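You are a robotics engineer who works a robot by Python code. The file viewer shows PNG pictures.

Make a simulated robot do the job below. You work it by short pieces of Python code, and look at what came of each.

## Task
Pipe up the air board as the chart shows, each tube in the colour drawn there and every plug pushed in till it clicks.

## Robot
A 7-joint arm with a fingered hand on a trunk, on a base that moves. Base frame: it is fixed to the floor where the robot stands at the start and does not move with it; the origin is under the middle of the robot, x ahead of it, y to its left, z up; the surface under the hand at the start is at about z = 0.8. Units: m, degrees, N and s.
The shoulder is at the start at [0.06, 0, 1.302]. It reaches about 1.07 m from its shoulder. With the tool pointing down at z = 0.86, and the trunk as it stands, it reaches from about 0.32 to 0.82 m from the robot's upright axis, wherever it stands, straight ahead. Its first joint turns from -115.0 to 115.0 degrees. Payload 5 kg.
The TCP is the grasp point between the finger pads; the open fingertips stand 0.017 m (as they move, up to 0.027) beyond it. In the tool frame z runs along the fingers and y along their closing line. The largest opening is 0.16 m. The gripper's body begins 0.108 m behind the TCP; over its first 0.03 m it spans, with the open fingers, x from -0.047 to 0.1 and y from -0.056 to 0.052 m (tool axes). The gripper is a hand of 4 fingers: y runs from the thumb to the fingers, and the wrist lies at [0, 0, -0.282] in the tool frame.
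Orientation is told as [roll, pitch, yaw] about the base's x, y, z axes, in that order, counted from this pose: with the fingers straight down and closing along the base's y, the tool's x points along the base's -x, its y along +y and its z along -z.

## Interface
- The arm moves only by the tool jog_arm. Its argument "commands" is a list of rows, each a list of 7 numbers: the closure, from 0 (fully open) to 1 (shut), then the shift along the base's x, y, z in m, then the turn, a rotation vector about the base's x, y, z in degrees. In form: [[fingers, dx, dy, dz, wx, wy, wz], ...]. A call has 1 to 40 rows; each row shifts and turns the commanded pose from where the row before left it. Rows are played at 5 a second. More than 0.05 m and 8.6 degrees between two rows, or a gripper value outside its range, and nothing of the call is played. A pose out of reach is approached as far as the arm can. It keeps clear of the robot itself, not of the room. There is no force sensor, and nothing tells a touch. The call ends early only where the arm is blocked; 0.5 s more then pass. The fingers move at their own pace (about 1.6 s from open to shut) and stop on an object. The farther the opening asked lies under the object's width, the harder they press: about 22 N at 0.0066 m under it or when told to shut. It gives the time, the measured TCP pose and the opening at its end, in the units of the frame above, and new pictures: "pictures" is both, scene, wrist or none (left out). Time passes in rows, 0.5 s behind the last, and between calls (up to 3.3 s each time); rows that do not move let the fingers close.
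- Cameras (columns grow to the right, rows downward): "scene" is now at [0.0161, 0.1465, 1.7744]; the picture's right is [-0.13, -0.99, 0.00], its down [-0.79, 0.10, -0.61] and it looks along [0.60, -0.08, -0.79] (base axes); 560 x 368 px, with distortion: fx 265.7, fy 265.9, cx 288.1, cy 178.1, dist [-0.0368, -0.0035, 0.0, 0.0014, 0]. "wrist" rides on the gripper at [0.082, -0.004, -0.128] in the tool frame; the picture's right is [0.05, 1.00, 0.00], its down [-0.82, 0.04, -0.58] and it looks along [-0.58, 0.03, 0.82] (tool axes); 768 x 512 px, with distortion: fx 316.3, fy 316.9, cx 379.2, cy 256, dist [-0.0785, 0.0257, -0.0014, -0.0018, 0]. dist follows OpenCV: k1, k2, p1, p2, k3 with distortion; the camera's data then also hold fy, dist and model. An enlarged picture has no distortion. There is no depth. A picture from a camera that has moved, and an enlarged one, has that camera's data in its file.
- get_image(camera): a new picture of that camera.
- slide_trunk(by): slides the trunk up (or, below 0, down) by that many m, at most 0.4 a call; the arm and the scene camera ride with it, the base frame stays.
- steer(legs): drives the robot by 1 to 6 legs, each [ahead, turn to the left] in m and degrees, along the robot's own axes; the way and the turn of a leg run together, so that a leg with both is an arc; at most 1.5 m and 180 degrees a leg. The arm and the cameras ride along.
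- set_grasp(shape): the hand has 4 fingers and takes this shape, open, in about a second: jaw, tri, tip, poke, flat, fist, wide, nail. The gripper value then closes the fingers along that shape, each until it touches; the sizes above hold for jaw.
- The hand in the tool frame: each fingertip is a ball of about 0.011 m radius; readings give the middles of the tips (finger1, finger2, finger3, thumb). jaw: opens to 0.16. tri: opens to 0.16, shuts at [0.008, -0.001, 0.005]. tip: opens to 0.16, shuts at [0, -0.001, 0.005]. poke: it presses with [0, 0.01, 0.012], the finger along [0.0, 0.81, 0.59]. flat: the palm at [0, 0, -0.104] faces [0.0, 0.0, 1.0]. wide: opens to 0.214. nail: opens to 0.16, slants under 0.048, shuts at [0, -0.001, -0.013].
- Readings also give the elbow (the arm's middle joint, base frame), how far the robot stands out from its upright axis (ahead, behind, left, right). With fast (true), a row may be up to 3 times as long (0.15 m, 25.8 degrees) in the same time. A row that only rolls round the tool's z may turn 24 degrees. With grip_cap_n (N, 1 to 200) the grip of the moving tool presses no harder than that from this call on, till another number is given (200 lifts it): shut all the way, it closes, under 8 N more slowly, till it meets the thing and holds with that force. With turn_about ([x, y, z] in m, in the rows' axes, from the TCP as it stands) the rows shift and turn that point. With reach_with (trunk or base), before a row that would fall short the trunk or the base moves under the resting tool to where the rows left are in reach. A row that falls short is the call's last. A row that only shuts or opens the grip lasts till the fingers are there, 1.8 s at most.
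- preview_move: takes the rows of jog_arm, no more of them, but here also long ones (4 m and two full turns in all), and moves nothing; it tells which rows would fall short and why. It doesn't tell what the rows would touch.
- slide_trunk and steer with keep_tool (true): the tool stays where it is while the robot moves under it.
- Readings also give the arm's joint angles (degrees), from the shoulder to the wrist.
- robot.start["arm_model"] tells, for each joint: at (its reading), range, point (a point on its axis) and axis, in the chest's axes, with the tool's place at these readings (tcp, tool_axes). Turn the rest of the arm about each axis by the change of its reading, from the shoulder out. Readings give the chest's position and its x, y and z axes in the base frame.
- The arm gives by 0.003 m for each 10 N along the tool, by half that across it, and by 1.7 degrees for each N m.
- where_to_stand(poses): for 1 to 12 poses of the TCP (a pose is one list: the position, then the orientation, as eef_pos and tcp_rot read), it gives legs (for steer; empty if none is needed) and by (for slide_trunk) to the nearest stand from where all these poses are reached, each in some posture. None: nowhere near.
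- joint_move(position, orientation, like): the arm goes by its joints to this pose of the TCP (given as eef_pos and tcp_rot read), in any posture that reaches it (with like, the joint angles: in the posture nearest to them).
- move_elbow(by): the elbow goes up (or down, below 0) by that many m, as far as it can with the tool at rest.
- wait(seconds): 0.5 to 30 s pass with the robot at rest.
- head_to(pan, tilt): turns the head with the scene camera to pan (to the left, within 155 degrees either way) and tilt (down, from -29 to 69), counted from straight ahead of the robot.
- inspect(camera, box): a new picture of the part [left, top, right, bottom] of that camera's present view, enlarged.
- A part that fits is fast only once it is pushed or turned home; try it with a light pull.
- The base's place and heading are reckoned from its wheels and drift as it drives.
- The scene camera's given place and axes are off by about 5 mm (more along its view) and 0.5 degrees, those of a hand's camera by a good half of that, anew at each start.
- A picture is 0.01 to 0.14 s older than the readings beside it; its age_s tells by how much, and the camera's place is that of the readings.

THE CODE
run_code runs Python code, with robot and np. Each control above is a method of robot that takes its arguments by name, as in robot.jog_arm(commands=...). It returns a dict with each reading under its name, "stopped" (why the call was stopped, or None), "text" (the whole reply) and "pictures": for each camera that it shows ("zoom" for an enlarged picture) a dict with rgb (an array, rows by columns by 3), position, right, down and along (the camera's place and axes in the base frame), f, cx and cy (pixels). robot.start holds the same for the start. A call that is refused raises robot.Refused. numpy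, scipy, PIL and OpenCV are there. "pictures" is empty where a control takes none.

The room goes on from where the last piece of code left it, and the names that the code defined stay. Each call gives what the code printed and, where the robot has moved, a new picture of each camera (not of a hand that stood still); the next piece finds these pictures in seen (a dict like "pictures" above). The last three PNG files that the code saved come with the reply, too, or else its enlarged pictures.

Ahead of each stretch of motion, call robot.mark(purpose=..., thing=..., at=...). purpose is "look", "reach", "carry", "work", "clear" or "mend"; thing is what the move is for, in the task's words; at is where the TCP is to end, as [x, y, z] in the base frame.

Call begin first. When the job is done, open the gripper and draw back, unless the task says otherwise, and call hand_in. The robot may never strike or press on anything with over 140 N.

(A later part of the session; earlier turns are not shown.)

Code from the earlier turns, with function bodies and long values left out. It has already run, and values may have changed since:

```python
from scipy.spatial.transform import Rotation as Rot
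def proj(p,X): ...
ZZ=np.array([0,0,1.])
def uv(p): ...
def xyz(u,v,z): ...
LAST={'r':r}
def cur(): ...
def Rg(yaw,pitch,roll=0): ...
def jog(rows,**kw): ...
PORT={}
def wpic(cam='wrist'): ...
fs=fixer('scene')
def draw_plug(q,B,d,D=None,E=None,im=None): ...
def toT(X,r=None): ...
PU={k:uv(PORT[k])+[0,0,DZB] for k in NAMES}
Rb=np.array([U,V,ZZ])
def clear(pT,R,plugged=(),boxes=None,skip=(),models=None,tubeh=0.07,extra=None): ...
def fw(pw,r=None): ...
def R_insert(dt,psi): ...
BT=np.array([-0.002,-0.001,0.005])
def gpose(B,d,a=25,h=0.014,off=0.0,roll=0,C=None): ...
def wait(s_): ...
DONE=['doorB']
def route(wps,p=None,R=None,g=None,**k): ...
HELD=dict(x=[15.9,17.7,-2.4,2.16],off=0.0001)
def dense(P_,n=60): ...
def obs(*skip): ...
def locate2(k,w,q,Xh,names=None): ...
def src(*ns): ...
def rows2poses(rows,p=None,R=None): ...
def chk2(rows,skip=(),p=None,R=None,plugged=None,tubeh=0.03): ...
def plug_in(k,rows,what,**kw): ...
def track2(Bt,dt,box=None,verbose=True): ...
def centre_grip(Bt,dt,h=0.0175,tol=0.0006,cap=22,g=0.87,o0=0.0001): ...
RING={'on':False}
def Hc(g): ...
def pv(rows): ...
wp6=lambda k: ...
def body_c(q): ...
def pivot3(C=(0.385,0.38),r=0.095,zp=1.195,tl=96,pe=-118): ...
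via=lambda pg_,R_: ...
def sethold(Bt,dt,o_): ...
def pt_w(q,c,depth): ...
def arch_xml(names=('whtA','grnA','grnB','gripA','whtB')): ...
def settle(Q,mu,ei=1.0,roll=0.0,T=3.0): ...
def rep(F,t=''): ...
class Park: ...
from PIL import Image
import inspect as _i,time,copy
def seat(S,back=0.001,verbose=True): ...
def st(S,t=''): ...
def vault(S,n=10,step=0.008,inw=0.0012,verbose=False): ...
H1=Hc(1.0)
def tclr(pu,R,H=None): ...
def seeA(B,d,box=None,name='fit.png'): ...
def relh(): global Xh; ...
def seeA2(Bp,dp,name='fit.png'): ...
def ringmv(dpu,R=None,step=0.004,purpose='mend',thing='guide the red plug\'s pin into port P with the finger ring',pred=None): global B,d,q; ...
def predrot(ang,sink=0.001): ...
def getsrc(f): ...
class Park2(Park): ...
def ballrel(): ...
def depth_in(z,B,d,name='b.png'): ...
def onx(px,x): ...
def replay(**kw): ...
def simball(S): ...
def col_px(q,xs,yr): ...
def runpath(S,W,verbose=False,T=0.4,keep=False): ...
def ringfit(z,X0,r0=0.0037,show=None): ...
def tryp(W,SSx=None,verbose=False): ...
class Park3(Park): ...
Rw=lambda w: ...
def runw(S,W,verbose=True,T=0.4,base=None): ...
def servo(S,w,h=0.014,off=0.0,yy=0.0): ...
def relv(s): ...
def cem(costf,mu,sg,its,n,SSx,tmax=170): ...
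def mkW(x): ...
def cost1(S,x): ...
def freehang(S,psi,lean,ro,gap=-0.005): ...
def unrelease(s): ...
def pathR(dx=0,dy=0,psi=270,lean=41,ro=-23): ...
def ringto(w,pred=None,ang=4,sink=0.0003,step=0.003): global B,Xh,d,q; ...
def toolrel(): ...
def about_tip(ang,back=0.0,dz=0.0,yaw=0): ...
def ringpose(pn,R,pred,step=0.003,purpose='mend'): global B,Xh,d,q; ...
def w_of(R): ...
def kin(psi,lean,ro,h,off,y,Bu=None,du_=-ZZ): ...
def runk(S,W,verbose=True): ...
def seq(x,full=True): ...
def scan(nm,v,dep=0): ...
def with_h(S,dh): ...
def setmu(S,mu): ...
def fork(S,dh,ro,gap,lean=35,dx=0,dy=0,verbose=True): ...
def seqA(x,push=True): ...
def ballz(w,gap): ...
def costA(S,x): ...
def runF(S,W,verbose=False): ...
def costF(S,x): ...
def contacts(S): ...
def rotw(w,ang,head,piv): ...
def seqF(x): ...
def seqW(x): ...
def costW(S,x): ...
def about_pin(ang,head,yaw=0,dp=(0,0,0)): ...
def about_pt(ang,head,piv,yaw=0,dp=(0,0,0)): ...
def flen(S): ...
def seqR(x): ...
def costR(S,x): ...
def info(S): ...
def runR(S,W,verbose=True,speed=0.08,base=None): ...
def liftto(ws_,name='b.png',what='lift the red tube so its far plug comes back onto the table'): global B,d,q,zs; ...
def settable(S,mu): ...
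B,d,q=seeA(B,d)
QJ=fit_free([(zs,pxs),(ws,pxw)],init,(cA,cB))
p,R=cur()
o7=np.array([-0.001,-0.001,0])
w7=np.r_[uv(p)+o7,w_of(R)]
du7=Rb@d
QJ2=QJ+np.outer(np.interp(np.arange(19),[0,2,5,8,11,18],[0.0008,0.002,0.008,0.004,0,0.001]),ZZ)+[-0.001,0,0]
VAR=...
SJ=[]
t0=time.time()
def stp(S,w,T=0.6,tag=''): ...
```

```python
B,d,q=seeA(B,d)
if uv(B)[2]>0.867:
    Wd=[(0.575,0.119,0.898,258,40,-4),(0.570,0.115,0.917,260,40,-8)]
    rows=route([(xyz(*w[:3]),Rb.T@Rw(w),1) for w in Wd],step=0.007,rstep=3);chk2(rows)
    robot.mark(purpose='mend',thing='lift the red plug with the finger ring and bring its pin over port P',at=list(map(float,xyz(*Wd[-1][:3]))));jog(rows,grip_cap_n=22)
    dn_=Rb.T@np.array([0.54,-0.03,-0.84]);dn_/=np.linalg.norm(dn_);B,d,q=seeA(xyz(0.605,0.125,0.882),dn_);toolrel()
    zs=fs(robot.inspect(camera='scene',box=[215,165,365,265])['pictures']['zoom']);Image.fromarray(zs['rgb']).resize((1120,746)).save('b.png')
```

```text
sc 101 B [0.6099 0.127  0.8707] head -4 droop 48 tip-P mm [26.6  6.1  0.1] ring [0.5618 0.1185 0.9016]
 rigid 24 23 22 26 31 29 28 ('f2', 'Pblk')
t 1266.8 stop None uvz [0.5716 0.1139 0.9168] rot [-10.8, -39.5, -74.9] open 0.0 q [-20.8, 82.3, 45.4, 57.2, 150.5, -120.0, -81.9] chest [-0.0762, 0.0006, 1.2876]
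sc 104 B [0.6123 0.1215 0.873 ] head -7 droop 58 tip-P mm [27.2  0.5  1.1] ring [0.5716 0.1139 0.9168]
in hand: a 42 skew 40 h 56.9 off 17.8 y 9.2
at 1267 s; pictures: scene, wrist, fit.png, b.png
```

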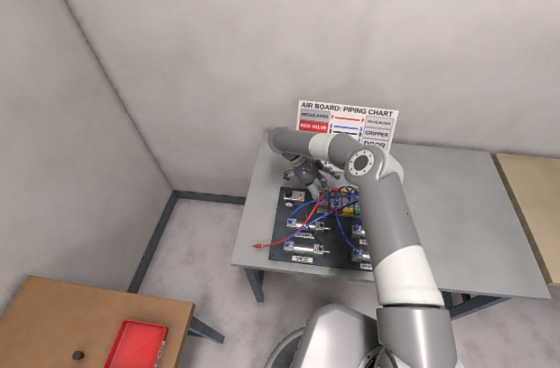

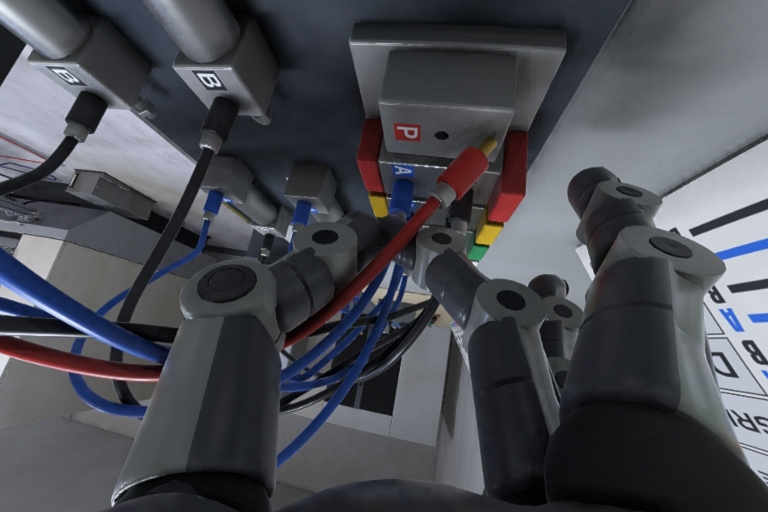

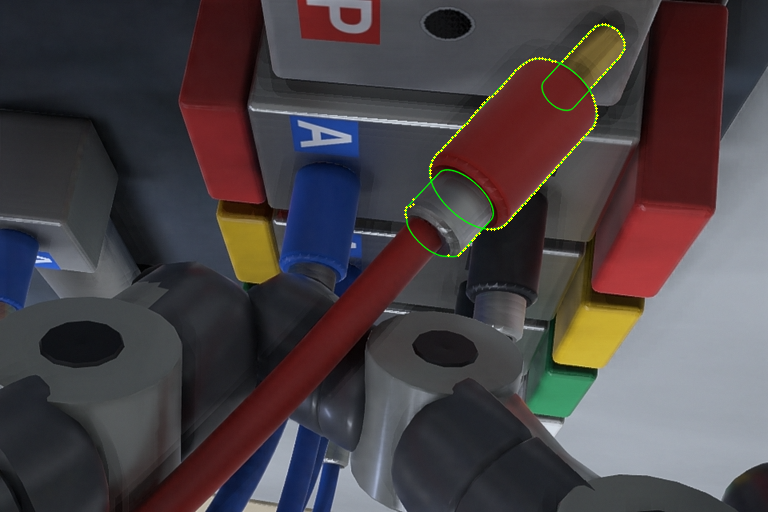

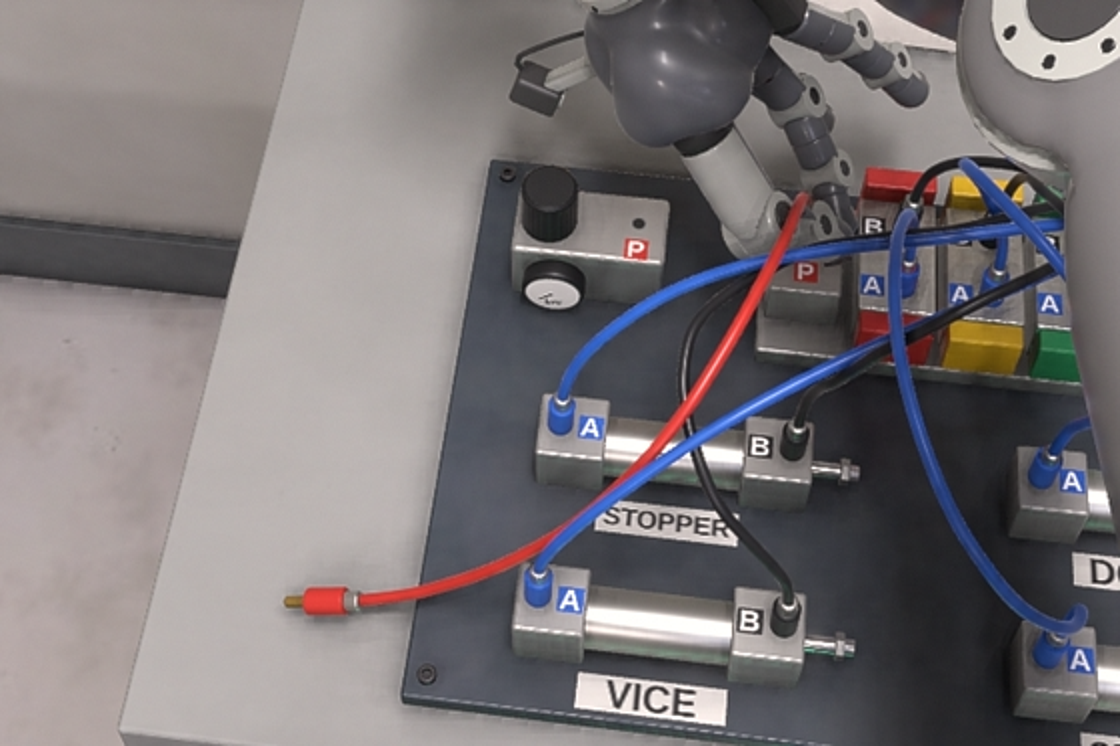

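```python
Xh=xyz(0.5937,0.121,0.861)
ringmv([-0.020,0.0,0.005],step=0.006,R=Rg(263+18,-40,-8),pred=(B+Rb.T@np.array([-0.02,0,0.003]),d));toolrel()
```

```text
clear (np.float64(0.02413906963386528), 'f3', 'plug redB') -8
t 1268.3 stop None uvz [0.5489 0.1159 0.9208] rot [-9.8, -39.4, -73.0] open 0.0 q [-18.7, 78.9, 45.8, 66.8, 148.0, -116.5, -79.9] chest [-0.0761, 0.0007, 1.2876]
sc 102 B [0.6051 0.1246 0.8705] head -5 droop 53 tip-P mm [21.   3.6 -0.8] ring [0.5489 0.1159 0.9208]
hole [0.5929 0.1223 0.861 ] 0.59
tip-hole [19.9  1.5 -0.8] debiased [19.3  3.9  0.9]
in hand: a 41 skew 44 h 72.4 off 19.4 y 11.3
at 1269 s; pictures: scene, wrist, fit.png
```

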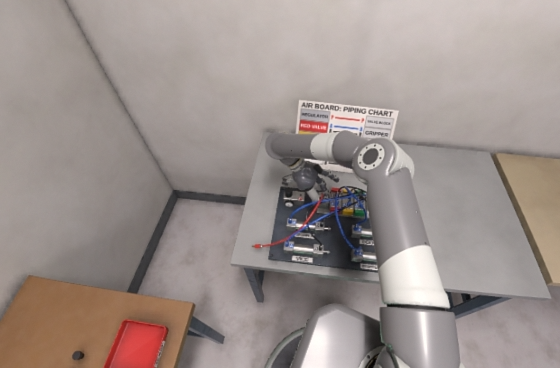

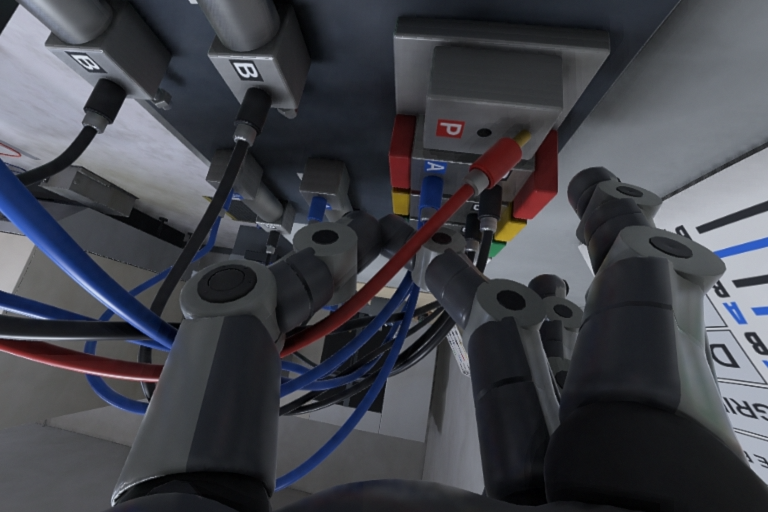

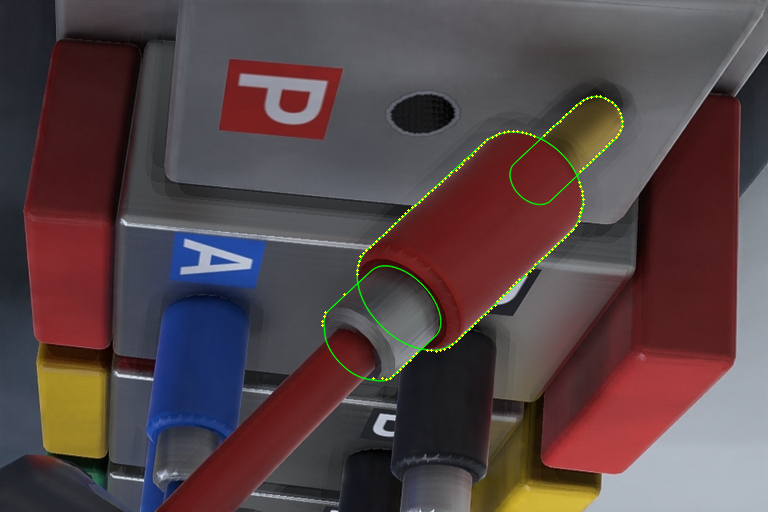

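```python
t0=time.time()
SK=[]
for kw in(dict(ch=0,rh=0.00345,mup=0.8,mur=0.55,mu=0.5,ei=1.15),dict(ch=0,rh=0.0031,fr=0.0012,fd=0.0012,mup=0.7,mur=0.7,mu=0.7,ei=1.15)):
    S=Park3(QJ2,w7[:3],Rw(w7),du=du7,stop=0.0041,**kw);S.rest(0.3);print(info(S))
    for w in[(0.574,0.118,0.898,258,40,-4),(0.5706,0.113,0.9168,260,40,-8),(0.548,0.115,0.9208,263,40,-8)]: stp(S,w)
    S.d0=copy.copy(S.d);SK.append(S)
for S in SK:
    S.d=copy.copy(S.d0);w=np.array([0.57,0.119,0.902,260,40,-4.]);stp(S,w);w=np.array([0.585,0.12,0.892,260,40,-6.]);stp(S,w);w=np.array([0.590,0.112,0.925,268,36,-24.]);stp(S,w,0.9)
    for i in range(3):
        e=PU['P']+[-0.001,0,0.004 if i else 0.009]-S.tip();w[:3]+=e*(0.9 if i==0 else 1);stp(S,w,0.5,'servo')
    w[2]-=0.008;stp(S,w,0.4,'down');print(S.rel());S.ds=copy.copy(S.d)
    w=np.array([0.57,0.116,0.90,256,40,0.]);stp(S,w,1.0,'unload');S.dm=copy.copy(S.d)
print(time.time()-t0)
```

```text
dist 57 droop 57 head -11 tip [24.  6.  1.]
    [0.574, 0.118, 0.898, 258.0, 40.0, -4.0] dist 45 droop 57 head -14 tip [24.  6.  1.] [((8, 18, -10), 0.03)] clr 22 10
    [0.571, 0.113, 0.917, 260.0, 40.0, -8.0] dist 60 droop 59 head -15 tip [26. -4.  1.] [((7, 14, -9), 0.04), ((-12, -38, -46), 0.11)] clr 27 1
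    [0.548, 0.115, 0.921, 263.0, 40.0, -8.0] dist 76 droop 54 head -16 tip [21. -1.  1.] [((7, 20, -16), 0.1), ((-13, -43, -60), 0.11)] clr 21 -7
dist 56 droop 57 head -8 tip [23.  7.  1.]
    [0.574, 0.118, 0.898, 258.0, 40.0, -4.0] dist 44 droop 58 head -12 tip [24.  7.  0.] [((8, 18, -10), 0.03)] clr 22 10
    [0.571, 0.113, 0.917, 260.0, 40.0, -8.0] dist 58 droop 58 head -15 tip [26. -3.  4.] [((7, 14, -10), 0.04), ((-12, -40, -48), 0.12)] clr 27 1
    [0.548, 0.115, 0.921, 263.0, 40.0, -8.0] dist 74 droop 55 head -15 tip [19. -1.  1.] [((7, 19, -15), 0.1), ((-13, -44, -60), 0.13)] clr 21 -7
    [0.57, 0.119, 0.902, 260.0, 40.0, -4.0] dist 48 droop 55 head -24 tip [22. -1.  1.] [((8, 16, -11), 0.03)] clr 26 5
    [0.585, 0.12, 0.892, 260.0, 40.0, -6.0] dist 32 droop 53 head -38 tip [23.  2.  1.] [((8, 14, -6), 0.5), ((-12, -41, -58), 0.18)] clr 15 18
    [0.59, 0.112, 0.925, 268.0, 36.0, -24.0] dist 59 droop 66 head 20 tip [39. 16. 11.] [((7, 17, -15), 0.15), ((-12, -29, -36), 0.03)] clr 27 26
   servo [0.554, 0.097, 0.923, 268.0, 36.0, -24.0] dist 62 droop 67 head 18 tip [6. 2. 8.] [((7, 20, -17), 0.15), ((-13, -46, -49), 0.22)] clr 3 -7
   servo [0.547, 0.095, 0.919, 268.0, 36.0, -24.0] dist 63 droop 69 head 14 tip [-2. -2.  2.] [((7, 20, -18), 0.14), ((-13, -45, -56), 0.22)] clr -4 -3
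   servo [0.548, 0.097, 0.921, 268.0, 36.0, -24.0] dist 63 droop 70 head 13 tip [-1. -0.  3.] [((7, 21, -19), 0.14), ((-13, -45, -55), 0.17)] clr -2 -4
   down [0.548, 0.097, 0.913, 268.0, 36.0, -24.0] dist 64 droop 68 head 12 tip [ 1.  0. -4.] [((7, 21, -19), 0.14), ((-13, -44, -58), 0.13)] clr -3 -3
tip [ 1.2  0.2 -3.9] head 12 droop 68 | a 44 skew 45 h 56.8 off 25.2 y 14.8 gap -5.0
   unload [0.57, 0.116, 0.9, 256.0, 40.0, 0.0] dist 37 droop 68 head -22 tip [ 2. -0. -4.] [((7, 8, -3), 0.03)] clr 25 10
    [0.57, 0.119, 0.902, 260.0, 40.0, -4.0] dist 46 droop 56 head -23 tip [20.  0.  1.] [((7, 15, -10), 0.05)] clr 26 5
    [0.585, 0.12, 0.892, 260.0, 40.0, -6.0] dist 31 droop 54 head -31 tip [21.  4.  1.] [((8, 12, -5), 0.28), ((8, 12, -6), 0.07)] clr 15 18
    [0.59, 0.112, 0.925, 268.0, 36.0, -24.0] dist 46 droop 62 head 23 tip [35. 21. 34.] [((8, 23, -20), 0.13), ((-13, -40, -45), 0.25)] clr 27 26
   servo [0.557, 0.093, 0.903, 268.0, 36.0, -24.0] dist 49 droop 69 head 8 tip [ 3. -5.  2.] [((8, 22, -18), 0.09), ((-13, -45, -60), 0.11)] clr 0 -8
   servo [0.553, 0.098, 0.905, 268.0, 36.0, -24.0] dist 53 droop 70 head 5 tip [ 2. -2. -1.] [((7, 22, -20), 0.09), ((-13, -44, -61), 0.08)] clr -1 -9
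   servo [0.55, 0.099, 0.91, 268.0, 36.0, -24.0] dist 56 droop 69 head 8 tip [1. 1. 2.] [((7, 22, -21), 0.11), ((-13, -44, -59), 0.12)] clr -2 -7
   down [0.55, 0.099, 0.902, 268.0, 36.0, -24.0] dist 55 droop 69 head 3 tip [ 1.  0. -4.] [((7, 22, -21), 0.11), ((-13, -43, -62), 0.1)] clr -5 -6
tip [ 1.1  0.2 -3.9] head 3 droop 69 | a 39 skew 45 h 44.0 off 26.0 y 17.4 gap -5.0
   unload [0.57, 0.116, 0.9, 256.0, 40.0, 0.0] dist 37 droop 68 head -23 tip [ 1. -0. -4.] [((7, 8, -3), 0.03)] clr 25 10
25.32699704170227
at 1269 s; pictures: none, as the robot has not moved
```

```python
for S in SK:
    S.d=copy.copy(S.d0);stp(S,np.array([0.568,0.119,0.902,256,40,0.]));S.release();S.rest(3);print('released',info(S));S.dr=copy.copy(S.d);unrelease(S)
Pr=SK[0].pts();Bu=Pr[0];dU=(Pr[0]-Pr[1])/0.03
for hd,dr in((-12,53),):
  dU=np.array([np.cos(np.radians(dr))*np.cos(np.radians(hd)),np.cos(np.radians(dr))*np.sin(np.radians(hd)),-np.sin(np.radians(dr))]);Bu=PU['P']+[0.021,0.003,0.0007]-0.0129*dU
  for a in(25,33):
    for ro in(20,35,50,65,80):
        pg,Rgp=gpose(xyz(*Bu),Rb.T@dU,a,h=0.0175,roll=ro);H_=Hc(0.86);A_=np.vstack(list(H_.values()));Tq=dense(Pr[2:],150)
        own=(np.linalg.norm((uv(pg)+A_[:,:3]@(Rb@Rgp).T)[:,None]-Tq[None],axis=2).min(1)-A_[:,3]-0.003).min()
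        ax=np.cross(Rb.T@dU,-ZZ);Ru_=Rot.from_rotvec(ax/np.linalg.norm(ax)*np.arcsin(np.linalg.norm(ax))).as_matrix()@Rgp;c=clear(uv(pg),Rgp,DONE,models=[H_])
        print(a,ro,'pose',uv(pg).round(3),w_of(Rgp).round(),'clr %d %s %s'%(c[0]*1e3,c[1],c[2]),'tubes',tclr(uv(pg),Rgp,H_),'own %d'%(own*1e3),'psi upright %.0f'%w_of(Ru_)[0])
```

```text
[0.568, 0.119, 0.902, 256.0, 40.0, 0.0] dist 49 droop 56 head -23 tip [22. -1.  1.] [((7, 16, -12), 0.03)] clr 26 9
released dist 49 droop 56 head -19 tip [22. -1.  1.]
    [0.568, 0.119, 0.902, 256.0, 40.0, 0.0] dist 48 droop 57 head -21 tip [20. -0.  1.] [((7, 15, -11), 0.05)] clr 26 9
released dist 48 droop 57 head -17 tip [20. -0.  1.]
25 20 pose [0.596 0.127 0.891] [184. -10.  12.] clr -5 f3 plug yelA tubes -7 own 16 psi upright 188
25 35 pose [0.596 0.128 0.891] [197.  -7.  20.] clr 4 f3 plug yelB tubes -8 own 12 psi upright 203
25 50 pose [0.596 0.129 0.891] [212.  -1.  27.] clr 5 thumb Pblk tubes 8 own 8 psi upright 218
25 65 pose [0.595 0.13  0.89 ] [228.   7.  33.] clr 3 thumb Pblk tubes 6 own 3 psi upright 233
25 80 pose [0.595 0.131 0.89 ] [246.  18.  36.] clr 1 thumb Pblk tubes -5 own -1 psi upright 248
33 20 pose [0.597 0.127 0.891] [184.  -2.  12.] clr -4 f3 plug yelA tubes -5 own 22 psi upright 188
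33 35 pose [0.597 0.128 0.891] [197.   1.  20.] clr 7 f3 plug yelB tubes -6 own 23 psi upright 203
33 50 pose [0.597 0.13  0.891] [212.   7.  27.] clr 5 thumb Pblk tubes 12 own 24 psi upright 218
33 65 pose [0.596 0.13  0.89 ] [228.  15.  33.] clr 3 thumb Pblk tubes 23 own 21 psi upright 233
33 80 pose [0.595 0.131 0.889] [246.  26.  36.] clr 1 thumb Pblk tubes 9 own 17 psi upright 248
at 1269 s; pictures: none, as the robot has not moved
```

```python
t0=time.time()
def gp_u(Bu,dU,a,ro,h=0.0175,off=0.0):
    pg,Rgp=gpose(xyz(*Bu),Rb.T@dU,a,h=h,off=off,roll=ro);return np.r_[uv(pg),w_of(Rgp)]
def plugof(S): P=S.pts();return P[0],(P[0]-P[1])/0.03
def stg(S,w,g,T=0.6,tag=''):
    gap=-0.005 if g==1 else 0.16*(1-g);S.mvg(np.array(w[:3]),Rw(w),gap,T);H_=Hc(g);c=clear(np.array(w[:3]),Rb.T@Rw(w),DONE,models=[H_]);print('  ',tag,np.round(w[:6],3).tolist(),info(S),list(contacts(S).items())[:2],'clr %d %s %s'%(c[0]*1e3,c[1],c[2]),tclr(w[:3],Rb.T@Rw(w),H_))
for S in SK:
    S.d=copy.copy(S.d0);stg(S,np.array([0.566,0.117,0.905,256,38,0.]),1);Bu,dU=plugof(S);hv=gp_u(Bu,dU,33,60,h=0.036)
    w1_=np.array([0.580,0.117,0.902,248,33,8.]);stg(S,w1_,0.85,0.4);stg(S,(w1_+hv)/2,0.76,0.5);stg(S,hv,0.78,0.5);S.rest(0.5);Bu,dU=plugof(S);print(S.rel())
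    g_=gp_u(Bu,dU,33,60);stg(S,g_,0.86,0.6);print(S.rel());S.dg=copy.copy(S.d)
print(time.time()-t0)
```

```text
[0.566, 0.117, 0.905, 256.0, 38.0, 0.0] dist 53 droop 58 head -18 tip [22. -1.  0.] [] clr 25 f1 bcap 4
    [0.58, 0.117, 0.902, 248.0, 33.0, 8.0] dist 40 droop 58 head -16 tip [22. -1.  0.] [] clr 23 thumb Pblk 18
    [0.585, 0.124, 0.904, 232.838, 24.183, 17.843] dist 39 droop 58 head -16 tip [22. -1.  0.] [] clr 20 thumb Pblk 28
    [0.591, 0.13, 0.907, 217.676, 15.366, 27.686] dist 39 droop 58 head -16 tip [22. -1.  0.] [] clr 19 thumb Pblk 28
tip [21.8 -0.8  0.5] head -16 droop 58 | a 34 skew -1 h 36.0 off -0.6 y 0.4 gap 35.2
    [0.6, 0.127, 0.891, 219.34, 15.4, 27.642] dist 21 droop 58 head -16 tip [22. -1.  0.] [] clr 5 thumb Pblk 30
tip [21.8 -0.8  0.5] head -16 droop 58 | a 33 skew -0 h 17.7 off 0.0 y 0.0 gap 22.4
    [0.566, 0.117, 0.905, 256.0, 38.0, 0.0] dist 51 droop 58 head -17 tip [20. -0.  0.] [] clr 25 f1 bcap 4
    [0.58, 0.117, 0.902, 248.0, 33.0, 8.0] dist 39 droop 58 head -15 tip [20. -1.  0.] [] clr 23 thumb Pblk 18
    [0.584, 0.124, 0.905, 233.403, 24.238, 17.772] dist 38 droop 58 head -15 tip [20. -1.  0.] [] clr 20 thumb Pblk 28
    [0.588, 0.13, 0.907, 218.805, 15.475, 27.544] dist 39 droop 58 head -15 tip [20. -1.  0.] [] clr 19 thumb Pblk 28
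tip [19.8 -0.5  0.5] head -15 droop 58 | a 34 skew -1 h 36.1 off -0.6 y 0.6 gap 35.2
    [0.598, 0.127, 0.891, 220.685, 15.505, 27.506] dist 21 droop 58 head -15 tip [20. -1.  0.] [] clr 6 thumb Pblk 30
tip [19.8 -0.5  0.5] head -15 droop 58 | a 33 skew -0 h 17.7 off 0.0 y 0.0 gap 22.4
5.930705785751343
at 1269 s; pictures: none, as the robot has not moved
```

```python
def wv(w,g): return (xyz(*w[:3]),Rb.T@Rw(w),g)
rows=route([wv((0.568,0.117,0.904,255,38,1),1)],step=0.007,rstep=3);chk2(rows)
robot.mark(purpose='mend',thing='rest the red tube on the arches to grip its plug properly',at=list(map(float,xyz(0.568,0.117,0.904))));jog(rows,grip_cap_n=22)
B,d,q=seeA2(B,d);toolrel();ballrel()
zs=fs(robot.inspect(camera='scene',box=[215,165,365,265])['pictures']['zoom']);Image.fromarray(zs['rgb']).resize((1120,746)).save('b.png')
```

```text
rigid 26 25 25 26 26 ('f1', 'bcap')
t 1270.7 stop None uvz [0.568  0.1163 0.9062] rot [1.0, -37.8, -87.1] open 0.0 q [-18.9, 79.6, 45.1, 64.9, 144.6, -111.7, -73.2] chest [-0.0762, 0.0007, 1.2865]
sc 106 B [0.61   0.1231 0.8719] head -6 droop 55 tip-P mm [25.4  2.1  0.4] ring [0.568  0.1163 0.9062]
in hand: a 44 skew 34 h 50.3 off 18.4 y 11.5
ball [0.5728 0.109  0.9025] axial 45.4 radial 21.3 [-11.3 -16.8  -6.7]
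ball [0.5574 0.115  0.9043] axial 56.0 radial 27.2 [-20.7 -11.4 -13.6]
at 1273 s; pictures: scene, wrist, fit.png, b.png
```

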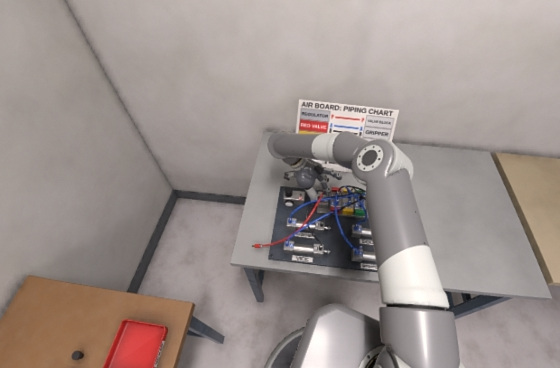

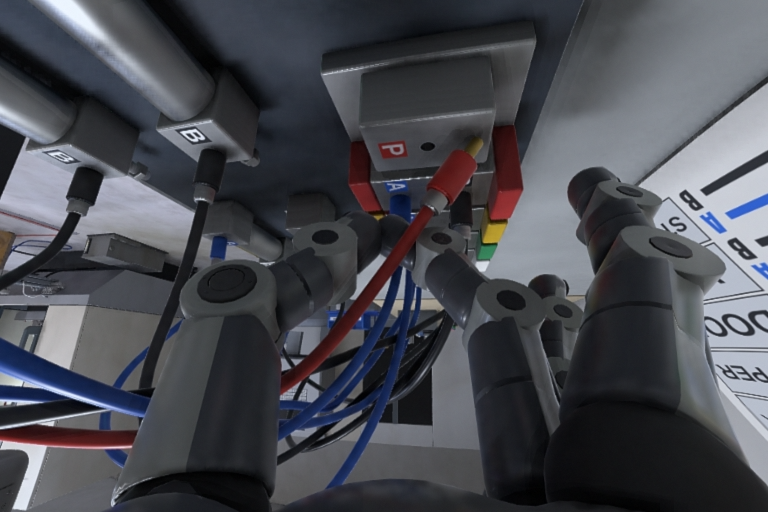

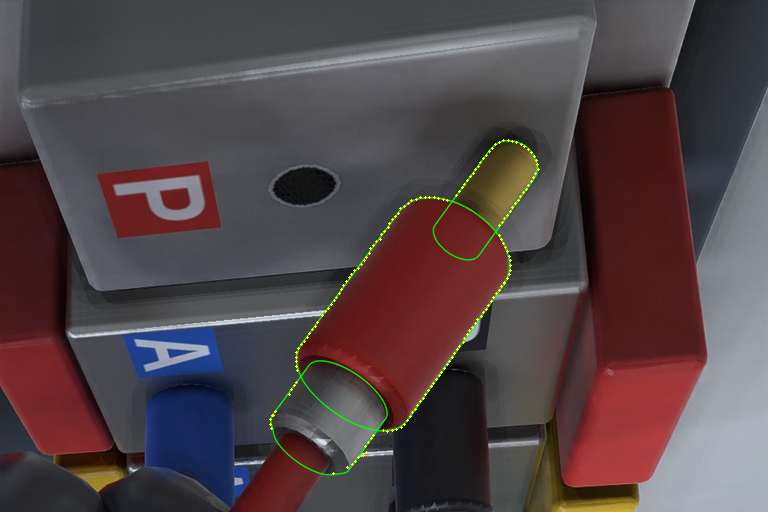

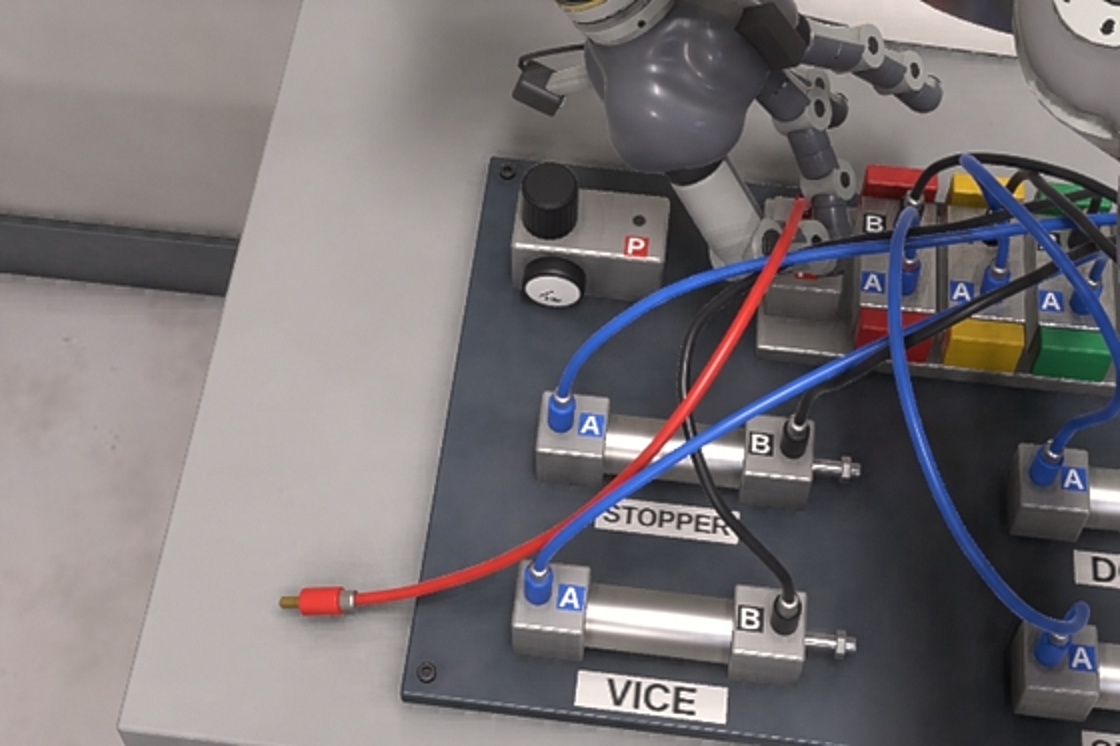

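```python
B,d,q=seeA2(B,d);Bu=uv(B)+[-0.0005,0.0005,0.0003];dU=Rb@d
RO=56
if Bu[2]>0.8685:
    hv=gp_u(Bu,dU,33,RO,h=0.036);w1_=np.array([0.581,0.118,0.903,248,33,8.]);print(hv.round(3))
    rows=route([wv(w1_,0.85),wv((w1_+hv)/2,0.77),wv(hv,0.78)],step=0.012,rstep=7)
    if pv(rows) and chk2(rows)>0.006:
        robot.mark(purpose='reach',thing='the red plug standing on the valve block',at=list(map(float,xyz(*gp_u(Bu,dU,33,RO)[:3]))));jog(rows,grip_cap_n=12)
        B,d,q=seeA2(B,d);toolrel()
```

```text
sc 108 B [0.61   0.1231 0.872 ] head -6 droop 55 tip-P mm [25.4  2.1  0.5] ring [0.568  0.1163 0.9062]
[  0.59    0.129   0.906 224.344  11.657  28.35 ]
8 every row is in reach
 rigid 29 25 23 22 20 19 18 18 ('thumb', 'Pblk')
t 1279.6 stop None uvz [0.5916 0.129  0.9037] rot [28.7, -10.3, -123.7] open 0.0356 q [-15.4, 69.3, 40.9, 85.0, 123.2, -82.8, -34.6] chest [-0.0761, 0.001, 1.2866]
sc 111 B [0.6079 0.1172 0.8702] head -8 droop 55 tip-P mm [23.3 -4.2 -1.3] ring [0.5916 0.129  0.9037]
in hand: a 32 skew 1 h 34.5 off -6.0 y 2.2
at 1280 s; pictures: scene, wrist, fit.png
```

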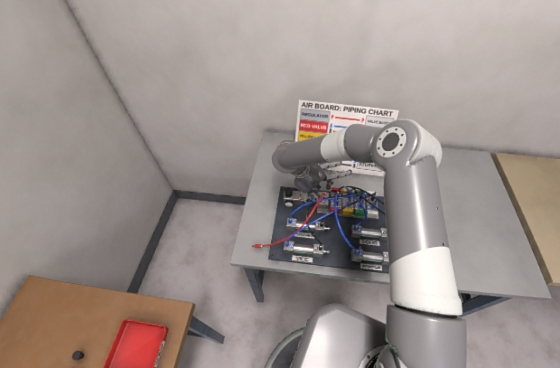

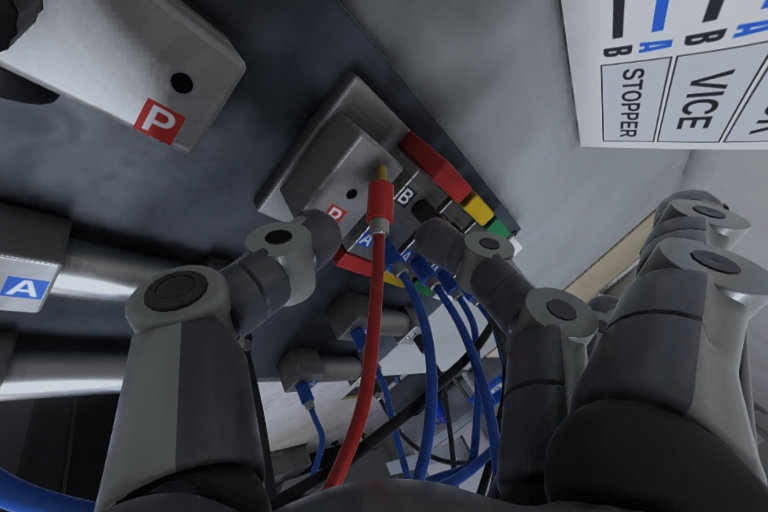

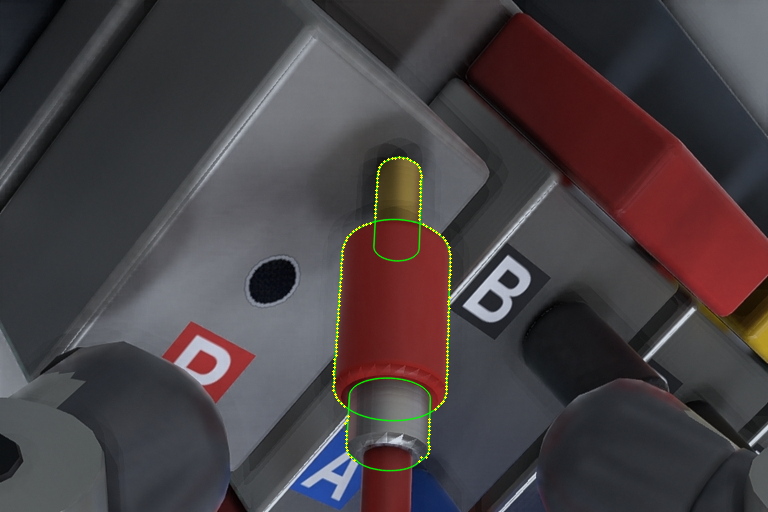

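```python
import time
qw=robot.get_image(camera='wrist')['pictures']['wrist']
Image.fromarray(qw['rgb']).save('a.png')
qs=robot.inspect(camera='scene',box=[215,165,365,265])['pictures']['zoom']
Image.fromarray(qs['rgb']).save('b.png')
print(uv(B),Rb@d)
```

```text
[0.6079 0.1172 0.8702] [ 0.5683 -0.0827 -0.8187]
at 1280 s; pictures: a.png, b.png
```

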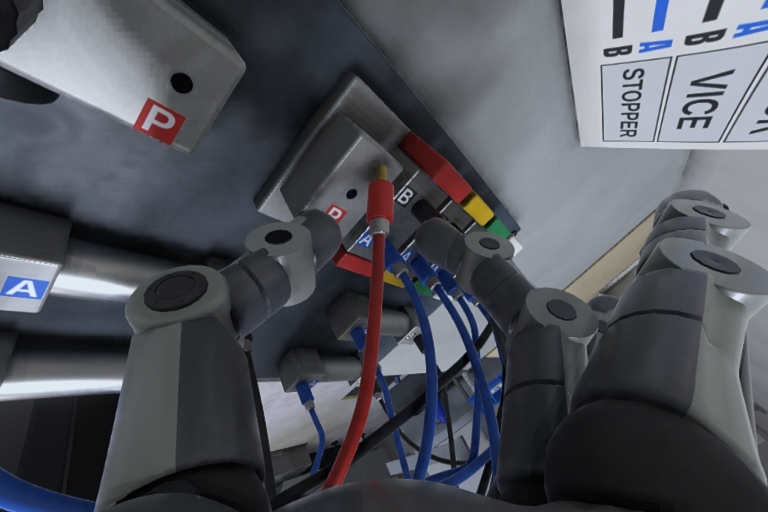

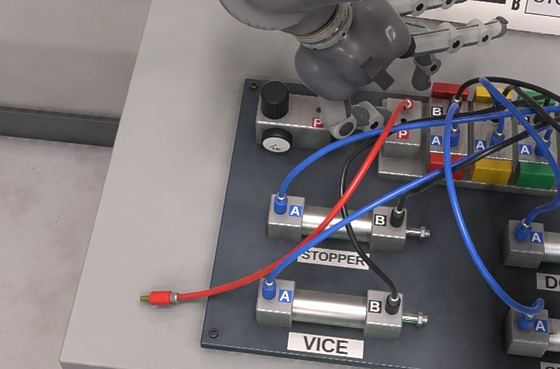

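```python
B1,d1,q1=seeA2(B,d)
w=fw(wpic())
print('hole proj',proj(w,PORT['P']))
qz=fw(robot.inspect(camera='wrist',box=[310,150,430,230])['pictures']['zoom'])
im=qz['rgb'].copy()
import cv2
c=proj(qz,PORT['P']);cv2.circle(im,(int(c[0]),int(c[1])),3,(0,255,0),-1)
Image.fromarray(im).save('a.png')
qs=fs(robot.inspect(camera='scene',box=[300,175,360,215])['pictures']['zoom'])
Image.fromarray(draw_plug(qs,B1,d1,None,[])).save('b.png')
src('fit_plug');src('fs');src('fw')
```

```text
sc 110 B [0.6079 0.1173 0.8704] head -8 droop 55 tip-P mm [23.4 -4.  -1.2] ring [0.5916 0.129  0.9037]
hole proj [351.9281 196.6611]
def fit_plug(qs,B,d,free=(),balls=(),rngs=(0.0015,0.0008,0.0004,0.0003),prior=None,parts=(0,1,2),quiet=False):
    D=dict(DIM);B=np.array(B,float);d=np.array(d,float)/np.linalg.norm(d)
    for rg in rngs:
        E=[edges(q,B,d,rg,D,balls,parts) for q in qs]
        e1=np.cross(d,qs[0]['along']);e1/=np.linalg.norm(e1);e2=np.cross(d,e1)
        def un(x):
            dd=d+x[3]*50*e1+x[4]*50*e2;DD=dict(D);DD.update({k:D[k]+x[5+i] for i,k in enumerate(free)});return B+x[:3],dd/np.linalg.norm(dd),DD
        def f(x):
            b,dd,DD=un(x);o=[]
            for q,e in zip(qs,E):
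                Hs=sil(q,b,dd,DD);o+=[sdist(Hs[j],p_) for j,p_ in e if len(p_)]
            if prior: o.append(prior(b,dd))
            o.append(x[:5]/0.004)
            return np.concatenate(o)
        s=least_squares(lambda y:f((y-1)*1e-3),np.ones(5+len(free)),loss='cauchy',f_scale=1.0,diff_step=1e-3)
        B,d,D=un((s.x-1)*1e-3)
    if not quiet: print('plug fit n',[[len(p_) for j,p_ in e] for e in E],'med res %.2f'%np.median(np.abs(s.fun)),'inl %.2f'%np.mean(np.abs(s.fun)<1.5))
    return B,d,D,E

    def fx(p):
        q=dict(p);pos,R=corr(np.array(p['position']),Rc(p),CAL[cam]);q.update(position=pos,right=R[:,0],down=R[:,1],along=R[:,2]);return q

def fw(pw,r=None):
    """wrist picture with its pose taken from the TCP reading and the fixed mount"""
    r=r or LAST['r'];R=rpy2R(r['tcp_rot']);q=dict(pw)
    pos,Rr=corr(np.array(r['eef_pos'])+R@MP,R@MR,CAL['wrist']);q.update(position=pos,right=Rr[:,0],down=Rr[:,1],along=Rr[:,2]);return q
at 1280 s; pictures: fit.png, a.png, b.png
```

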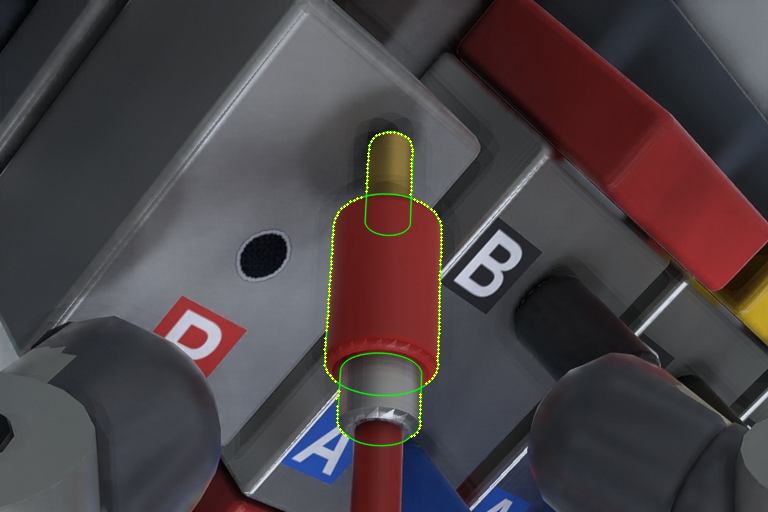

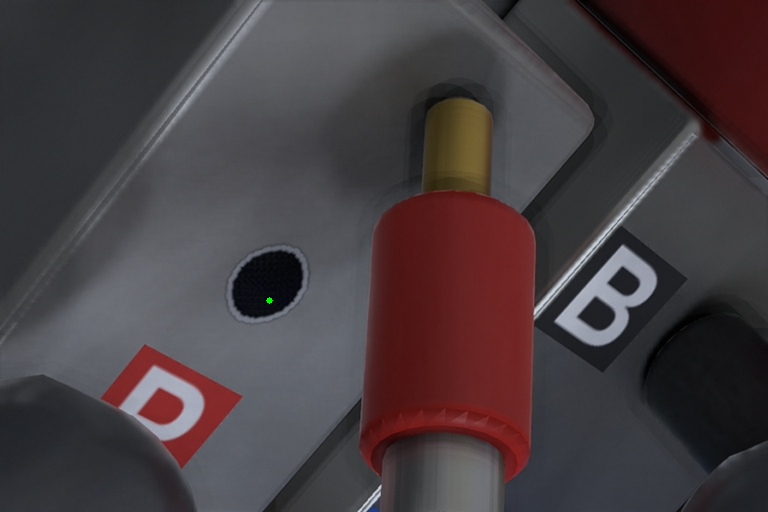

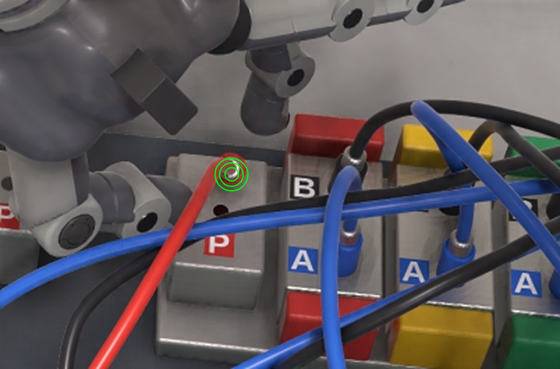

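```python
B,d=B1,d1
X2=locate2('P',w,q1,PORT['P']);print('hole',uv(X2) if X2 is not None else None)
T_=obs()
for ro in (44,50,56,62):
  for a in (30,33):
    pg,Rgp=gpose(B,d,a,h=0.0175,roll=ro)
    c=clear(uv(pg),Rgp,DONE,models=[Hc(0.86)],tubeh=0.03)
    print(ro,a,np.r_[uv(pg),w_of(Rgp)].round(3),'clr %.1f'%(c[0]*1e3),c[1:],'tubes',tclr(uv(pg),Rgp))
dtn=np.array([np.sin(np.radians(33)),0,np.cos(np.radians(33))])
for psi in (215,225,235,245,255):
    Ri=R_insert(dtn,psi);pi_=PORT['P']+[0,0,0.023]-Ri@(BT+0.0165*dtn);pe=pi_-[0,0,0.023]
    c=clear(uv(pe),Ri,DONE,models=[Hc(0.9)],tubeh=0.03);c2=clear(uv(pe),Ri,DONE,models=[Hc(0.86)],tubeh=0.03)
    print(psi,'clr %.1f'%(c[0]*1e3),c[1:],'%.1f'%(c2[0]*1e3),c2[1:],'tubes',tclr(uv(pi_),Ri),tclr(uv(pe),Ri))
print(RING)
```

```text
seen ['P'] shift [ 0.72  1.51 -0.21] sd [0.04 1.05 1.15] chi 0.3
hole [0.593  0.1215 0.8607]
44 30 [  0.599   0.121   0.89  210.12    3.185  23.54 ] clr 5.3 ('thumb', 'Pblk') tubes -2
44 33 [  0.6     0.121   0.889 210.12    6.184  23.54 ] clr 5.2 ('thumb', 'Pblk') tubes 0
50 30 [  0.599   0.121   0.889 216.084   5.692  26.131] clr 4.3 ('thumb', 'Pblk') tubes 0
50 33 [  0.599   0.121   0.889 216.084   8.692  26.131] clr 4.2 ('thumb', 'Pblk') tubes 1
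56 30 [  0.599   0.122   0.889 222.305   8.548  28.467] clr 3.5 ('thumb', 'Pblk') tubes 6
56 33 [  0.599   0.122   0.889 222.305  11.548  28.467] clr 3.4 ('thumb', 'Pblk') tubes 8
62 30 [  0.599   0.122   0.889 228.788  11.743  30.507] clr 2.7 ('thumb', 'Pblk') tubes 14
62 33 [  0.599   0.122   0.889 228.788  14.743  30.507] clr 2.6 ('thumb', 'Pblk') tubes 16
215 clr 5.3 ('f2', 'Pblk') 5.3 ('f2', 'Pblk') tubes 15 19
225 clr 5.3 ('f2', 'Pblk') 5.3 ('f2', 'Pblk') tubes 29 26
235 clr 5.3 ('f2', 'Pblk') 5.3 ('f2', 'Pblk') tubes 34 33
245 clr 5.3 ('f2', 'Pblk') 5.3 ('f2', 'Pblk') tubes 32 39
255 clr 5.3 ('f2', 'Pblk') 5.3 ('f2', 'Pblk') tubes 20 34
{'on': False}
at 1280 s; pictures: none, as the robot has not moved
```

```python
XP=X2.copy()
pg,Rgp=gpose(B,d,33,h=0.0175,roll=56)
p,R=cur();dp=pg-p;rv=Rot.from_matrix(Rgp@R.T).as_rotvec(degrees=True)
rowsG=[[0.86,*map(float,dp*f),*map(float,rv*f)] for f in (0.35,0.4,0.25)]+[[0.86,0,0,0,0,0,0]]
print(np.round(rowsG,4));pv(rowsG);chk2(rowsG)
def carryP(p,R,Bt,dt,Xh,psi=228,up=0.023,n=6):
    Ri=R_insert(dt,psi);pe=Xh+[0,0,up]-Ri@Bt;rv=Rot.from_matrix(Ri@R.T).as_rotvec()
    fr=np.array([0.08,0.26,0.47,0.68,0.87,1.0]);fz=np.array([0.35,0.62,0.8,0.92,0.98,1.0]);rows=[];p0,R0=p,R
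    for a_,z_ in zip(fr,fz):
        p1=p+(pe-p)*[a_,a_,z_];R1=Rot.from_rotvec(rv*a_).as_matrix()@R
        rows.append([1,*map(float,p1-p0),*map(float,Rot.from_matrix(R1@R0.T).as_rotvec(degrees=True))]);p0,R0=p1,R1
    return rows
Bt=Rgp.T@(B-pg);dt=Rgp.T@d
rc=carryP(pg,Rgp,Bt,dt,XP);print(np.round(rc,4),np.linalg.norm(np.array(rc)[:,4:],axis=1))
pv(rowsG+rc+[[1,0,0,-0.03,0,0,0]]);chk2(rc,p=pg,R=Rgp)
for pu_,Ru_ in rows2poses(rc,pg,Rgp): print((pu_+Ru_@(Bt+0.0129*dt)-uv(XP)).round(4),tclr(pu_,Rb.T@Ru_))
```

```text
[[ 0.86    0.0033 -0.0016 -0.0051 -0.0035 -0.1064 -0.529 ]
 [ 0.86    0.0038 -0.0019 -0.0058 -0.004  -0.1216 -0.6046]
 [ 0.86    0.0024 -0.0012 -0.0036 -0.0025 -0.076  -0.3779]
 [ 0.86    0.      0.      0.      0.      0.      0.    ]]
4 every row is in reach
 rigid 13 7 3 3 ('thumb', 'Pblk')
[[ 1.     -0.0003  0.0001  0.0053 -0.4829  2.7658  0.015 ]
 [ 1.     -0.0006  0.0003  0.0041 -1.0865  6.2231  0.0337]
 [ 1.     -0.0007  0.0003  0.0027 -1.2675  7.2602  0.0394]
 [ 1.     -0.0007  0.0003  0.0018 -1.2675  7.2602  0.0394]
 [ 1.     -0.0006  0.0003  0.0009 -1.1468  6.5688  0.0356]
 [ 1.     -0.0004  0.0002  0.0003 -0.7847  4.4944  0.0244]] [2.8077 6.3173 7.3702 7.3702 6.6682 4.5625]
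11 every row is in reach
 rigid 12 17 21 25 28 29 ('thumb', 'Pblk')
[ 0.0206 -0.0049  0.0036] 13
[ 0.0167 -0.0039  0.0063] 19
[ 0.0121 -0.0028  0.0078] 24
[ 0.0073 -0.0017  0.0089] 29
[ 0.003  -0.0007  0.0096] 32
[-0.      0.      0.0101] 32
at 1280 s; pictures: scene, wrist
```

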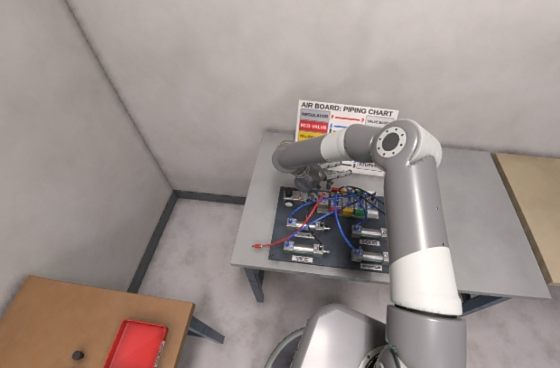

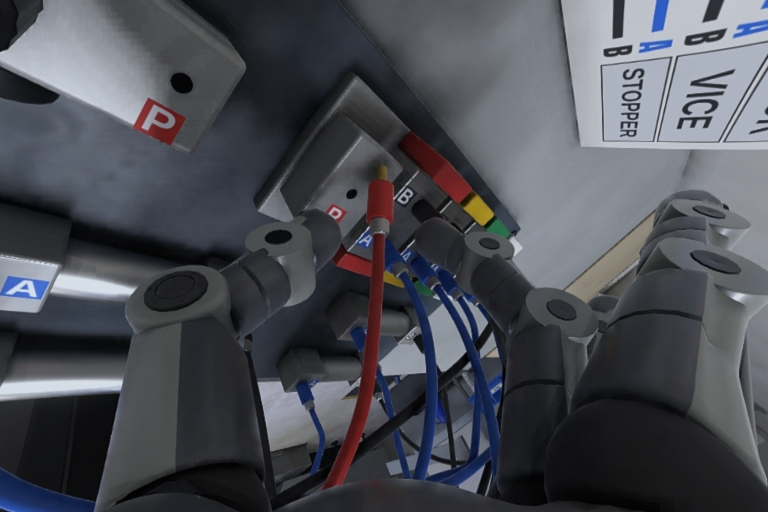

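```python
robot.mark(purpose='reach',thing='the red tube plug standing on the P block',at=list(map(float,pg)))
r=jog(rowsG,grip_cap_n=12)
if r['opening']>0.026: wait(0.5)
Bt,dt,B,d,q,s,off=track2(toT(B),cur()[1].T@d)
print(uv(B),Rb@d,r['opening'])
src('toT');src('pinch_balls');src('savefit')
```

```text
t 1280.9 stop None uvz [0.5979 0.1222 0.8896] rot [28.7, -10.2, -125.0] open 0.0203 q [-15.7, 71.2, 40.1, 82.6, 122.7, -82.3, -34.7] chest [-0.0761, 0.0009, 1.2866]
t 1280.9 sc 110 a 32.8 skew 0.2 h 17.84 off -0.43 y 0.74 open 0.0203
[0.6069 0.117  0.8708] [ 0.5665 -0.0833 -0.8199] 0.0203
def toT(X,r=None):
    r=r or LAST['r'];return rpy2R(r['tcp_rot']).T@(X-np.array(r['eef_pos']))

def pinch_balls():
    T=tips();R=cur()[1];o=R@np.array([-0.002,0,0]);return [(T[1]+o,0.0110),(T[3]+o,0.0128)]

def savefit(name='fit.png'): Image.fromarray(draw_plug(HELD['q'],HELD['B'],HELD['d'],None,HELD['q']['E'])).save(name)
at 1281 s; pictures: scene, wrist, fit.png
```

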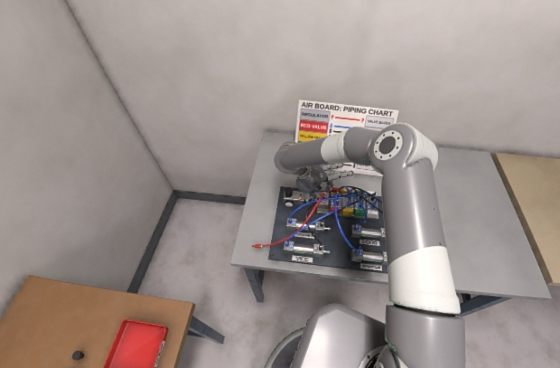

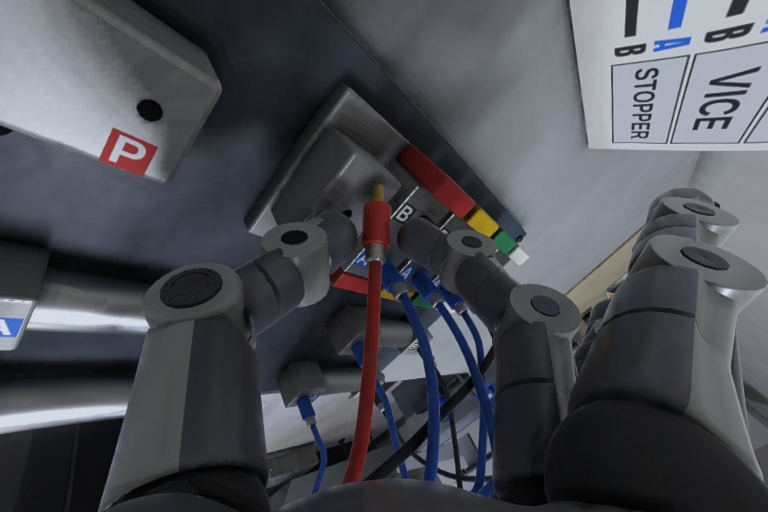

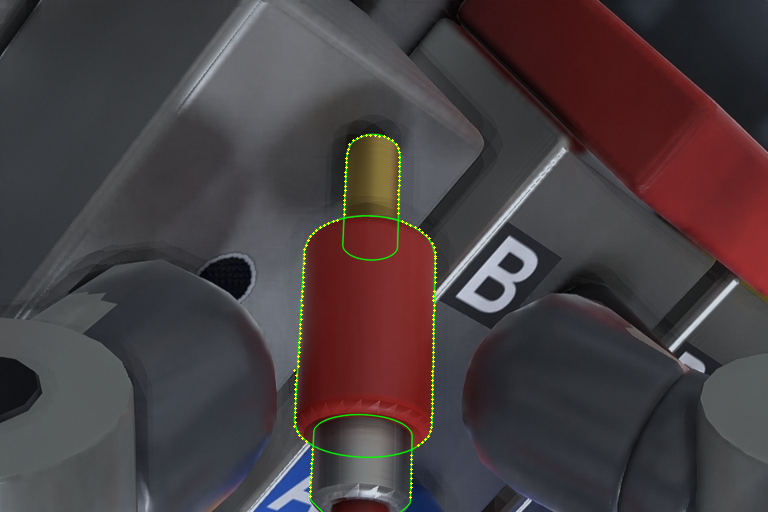

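```python
what='the red tube plug into port P of the valve block'
o=centre_grip(Bt,dt,o0=-0.0003,g=0.86)
print('open',LAST['r']['opening'],HELD.get('s'))
ok=None
if o is not None and LAST['r']['opening']>0.008 and HELD['s']>25:
    p,R=cur();rc=carryP(p,R,HELD['Bt'],HELD['dt'],XP)
    if np.linalg.norm(np.array(rc)[:,4:],axis=1).max()>8.5:
        rc=[[1,*[x/2 for x in r_[1:]]] for r_ in rc for _ in (0,1)]
    ok=plug_in('P',rc,what,Xh=XP)
print(ok,LAST.get('why'),LAST['r']['opening'],DONE)
```

```text
t 1282.2 stop None uvz [0.5978 0.1222 0.8896] rot [28.7, -10.2, -125.0] open 0.008 q [-15.6, 71.2, 40.1, 82.7, 122.7, -82.3, -34.7] chest [-0.0762, 0.0009, 1.2866]
t 1282.2 sc 58 n [42, 43, 13] h 16.63 a 32.2 skew -2.7 y 2.05
open 0.008 58.29001149175337
None stopped or lost on the way 0.008 ['doorB', 'grnB', 'viceB', 'viceA', 'whtB', 'stopB', 'whtA', 'grnA', 'stopA', 'doorA', 'yelA', 'yelB', 'gripA', 'redA', 'gripB', 'redB']
at 1282 s; pictures: scene, wrist, fit.png
```

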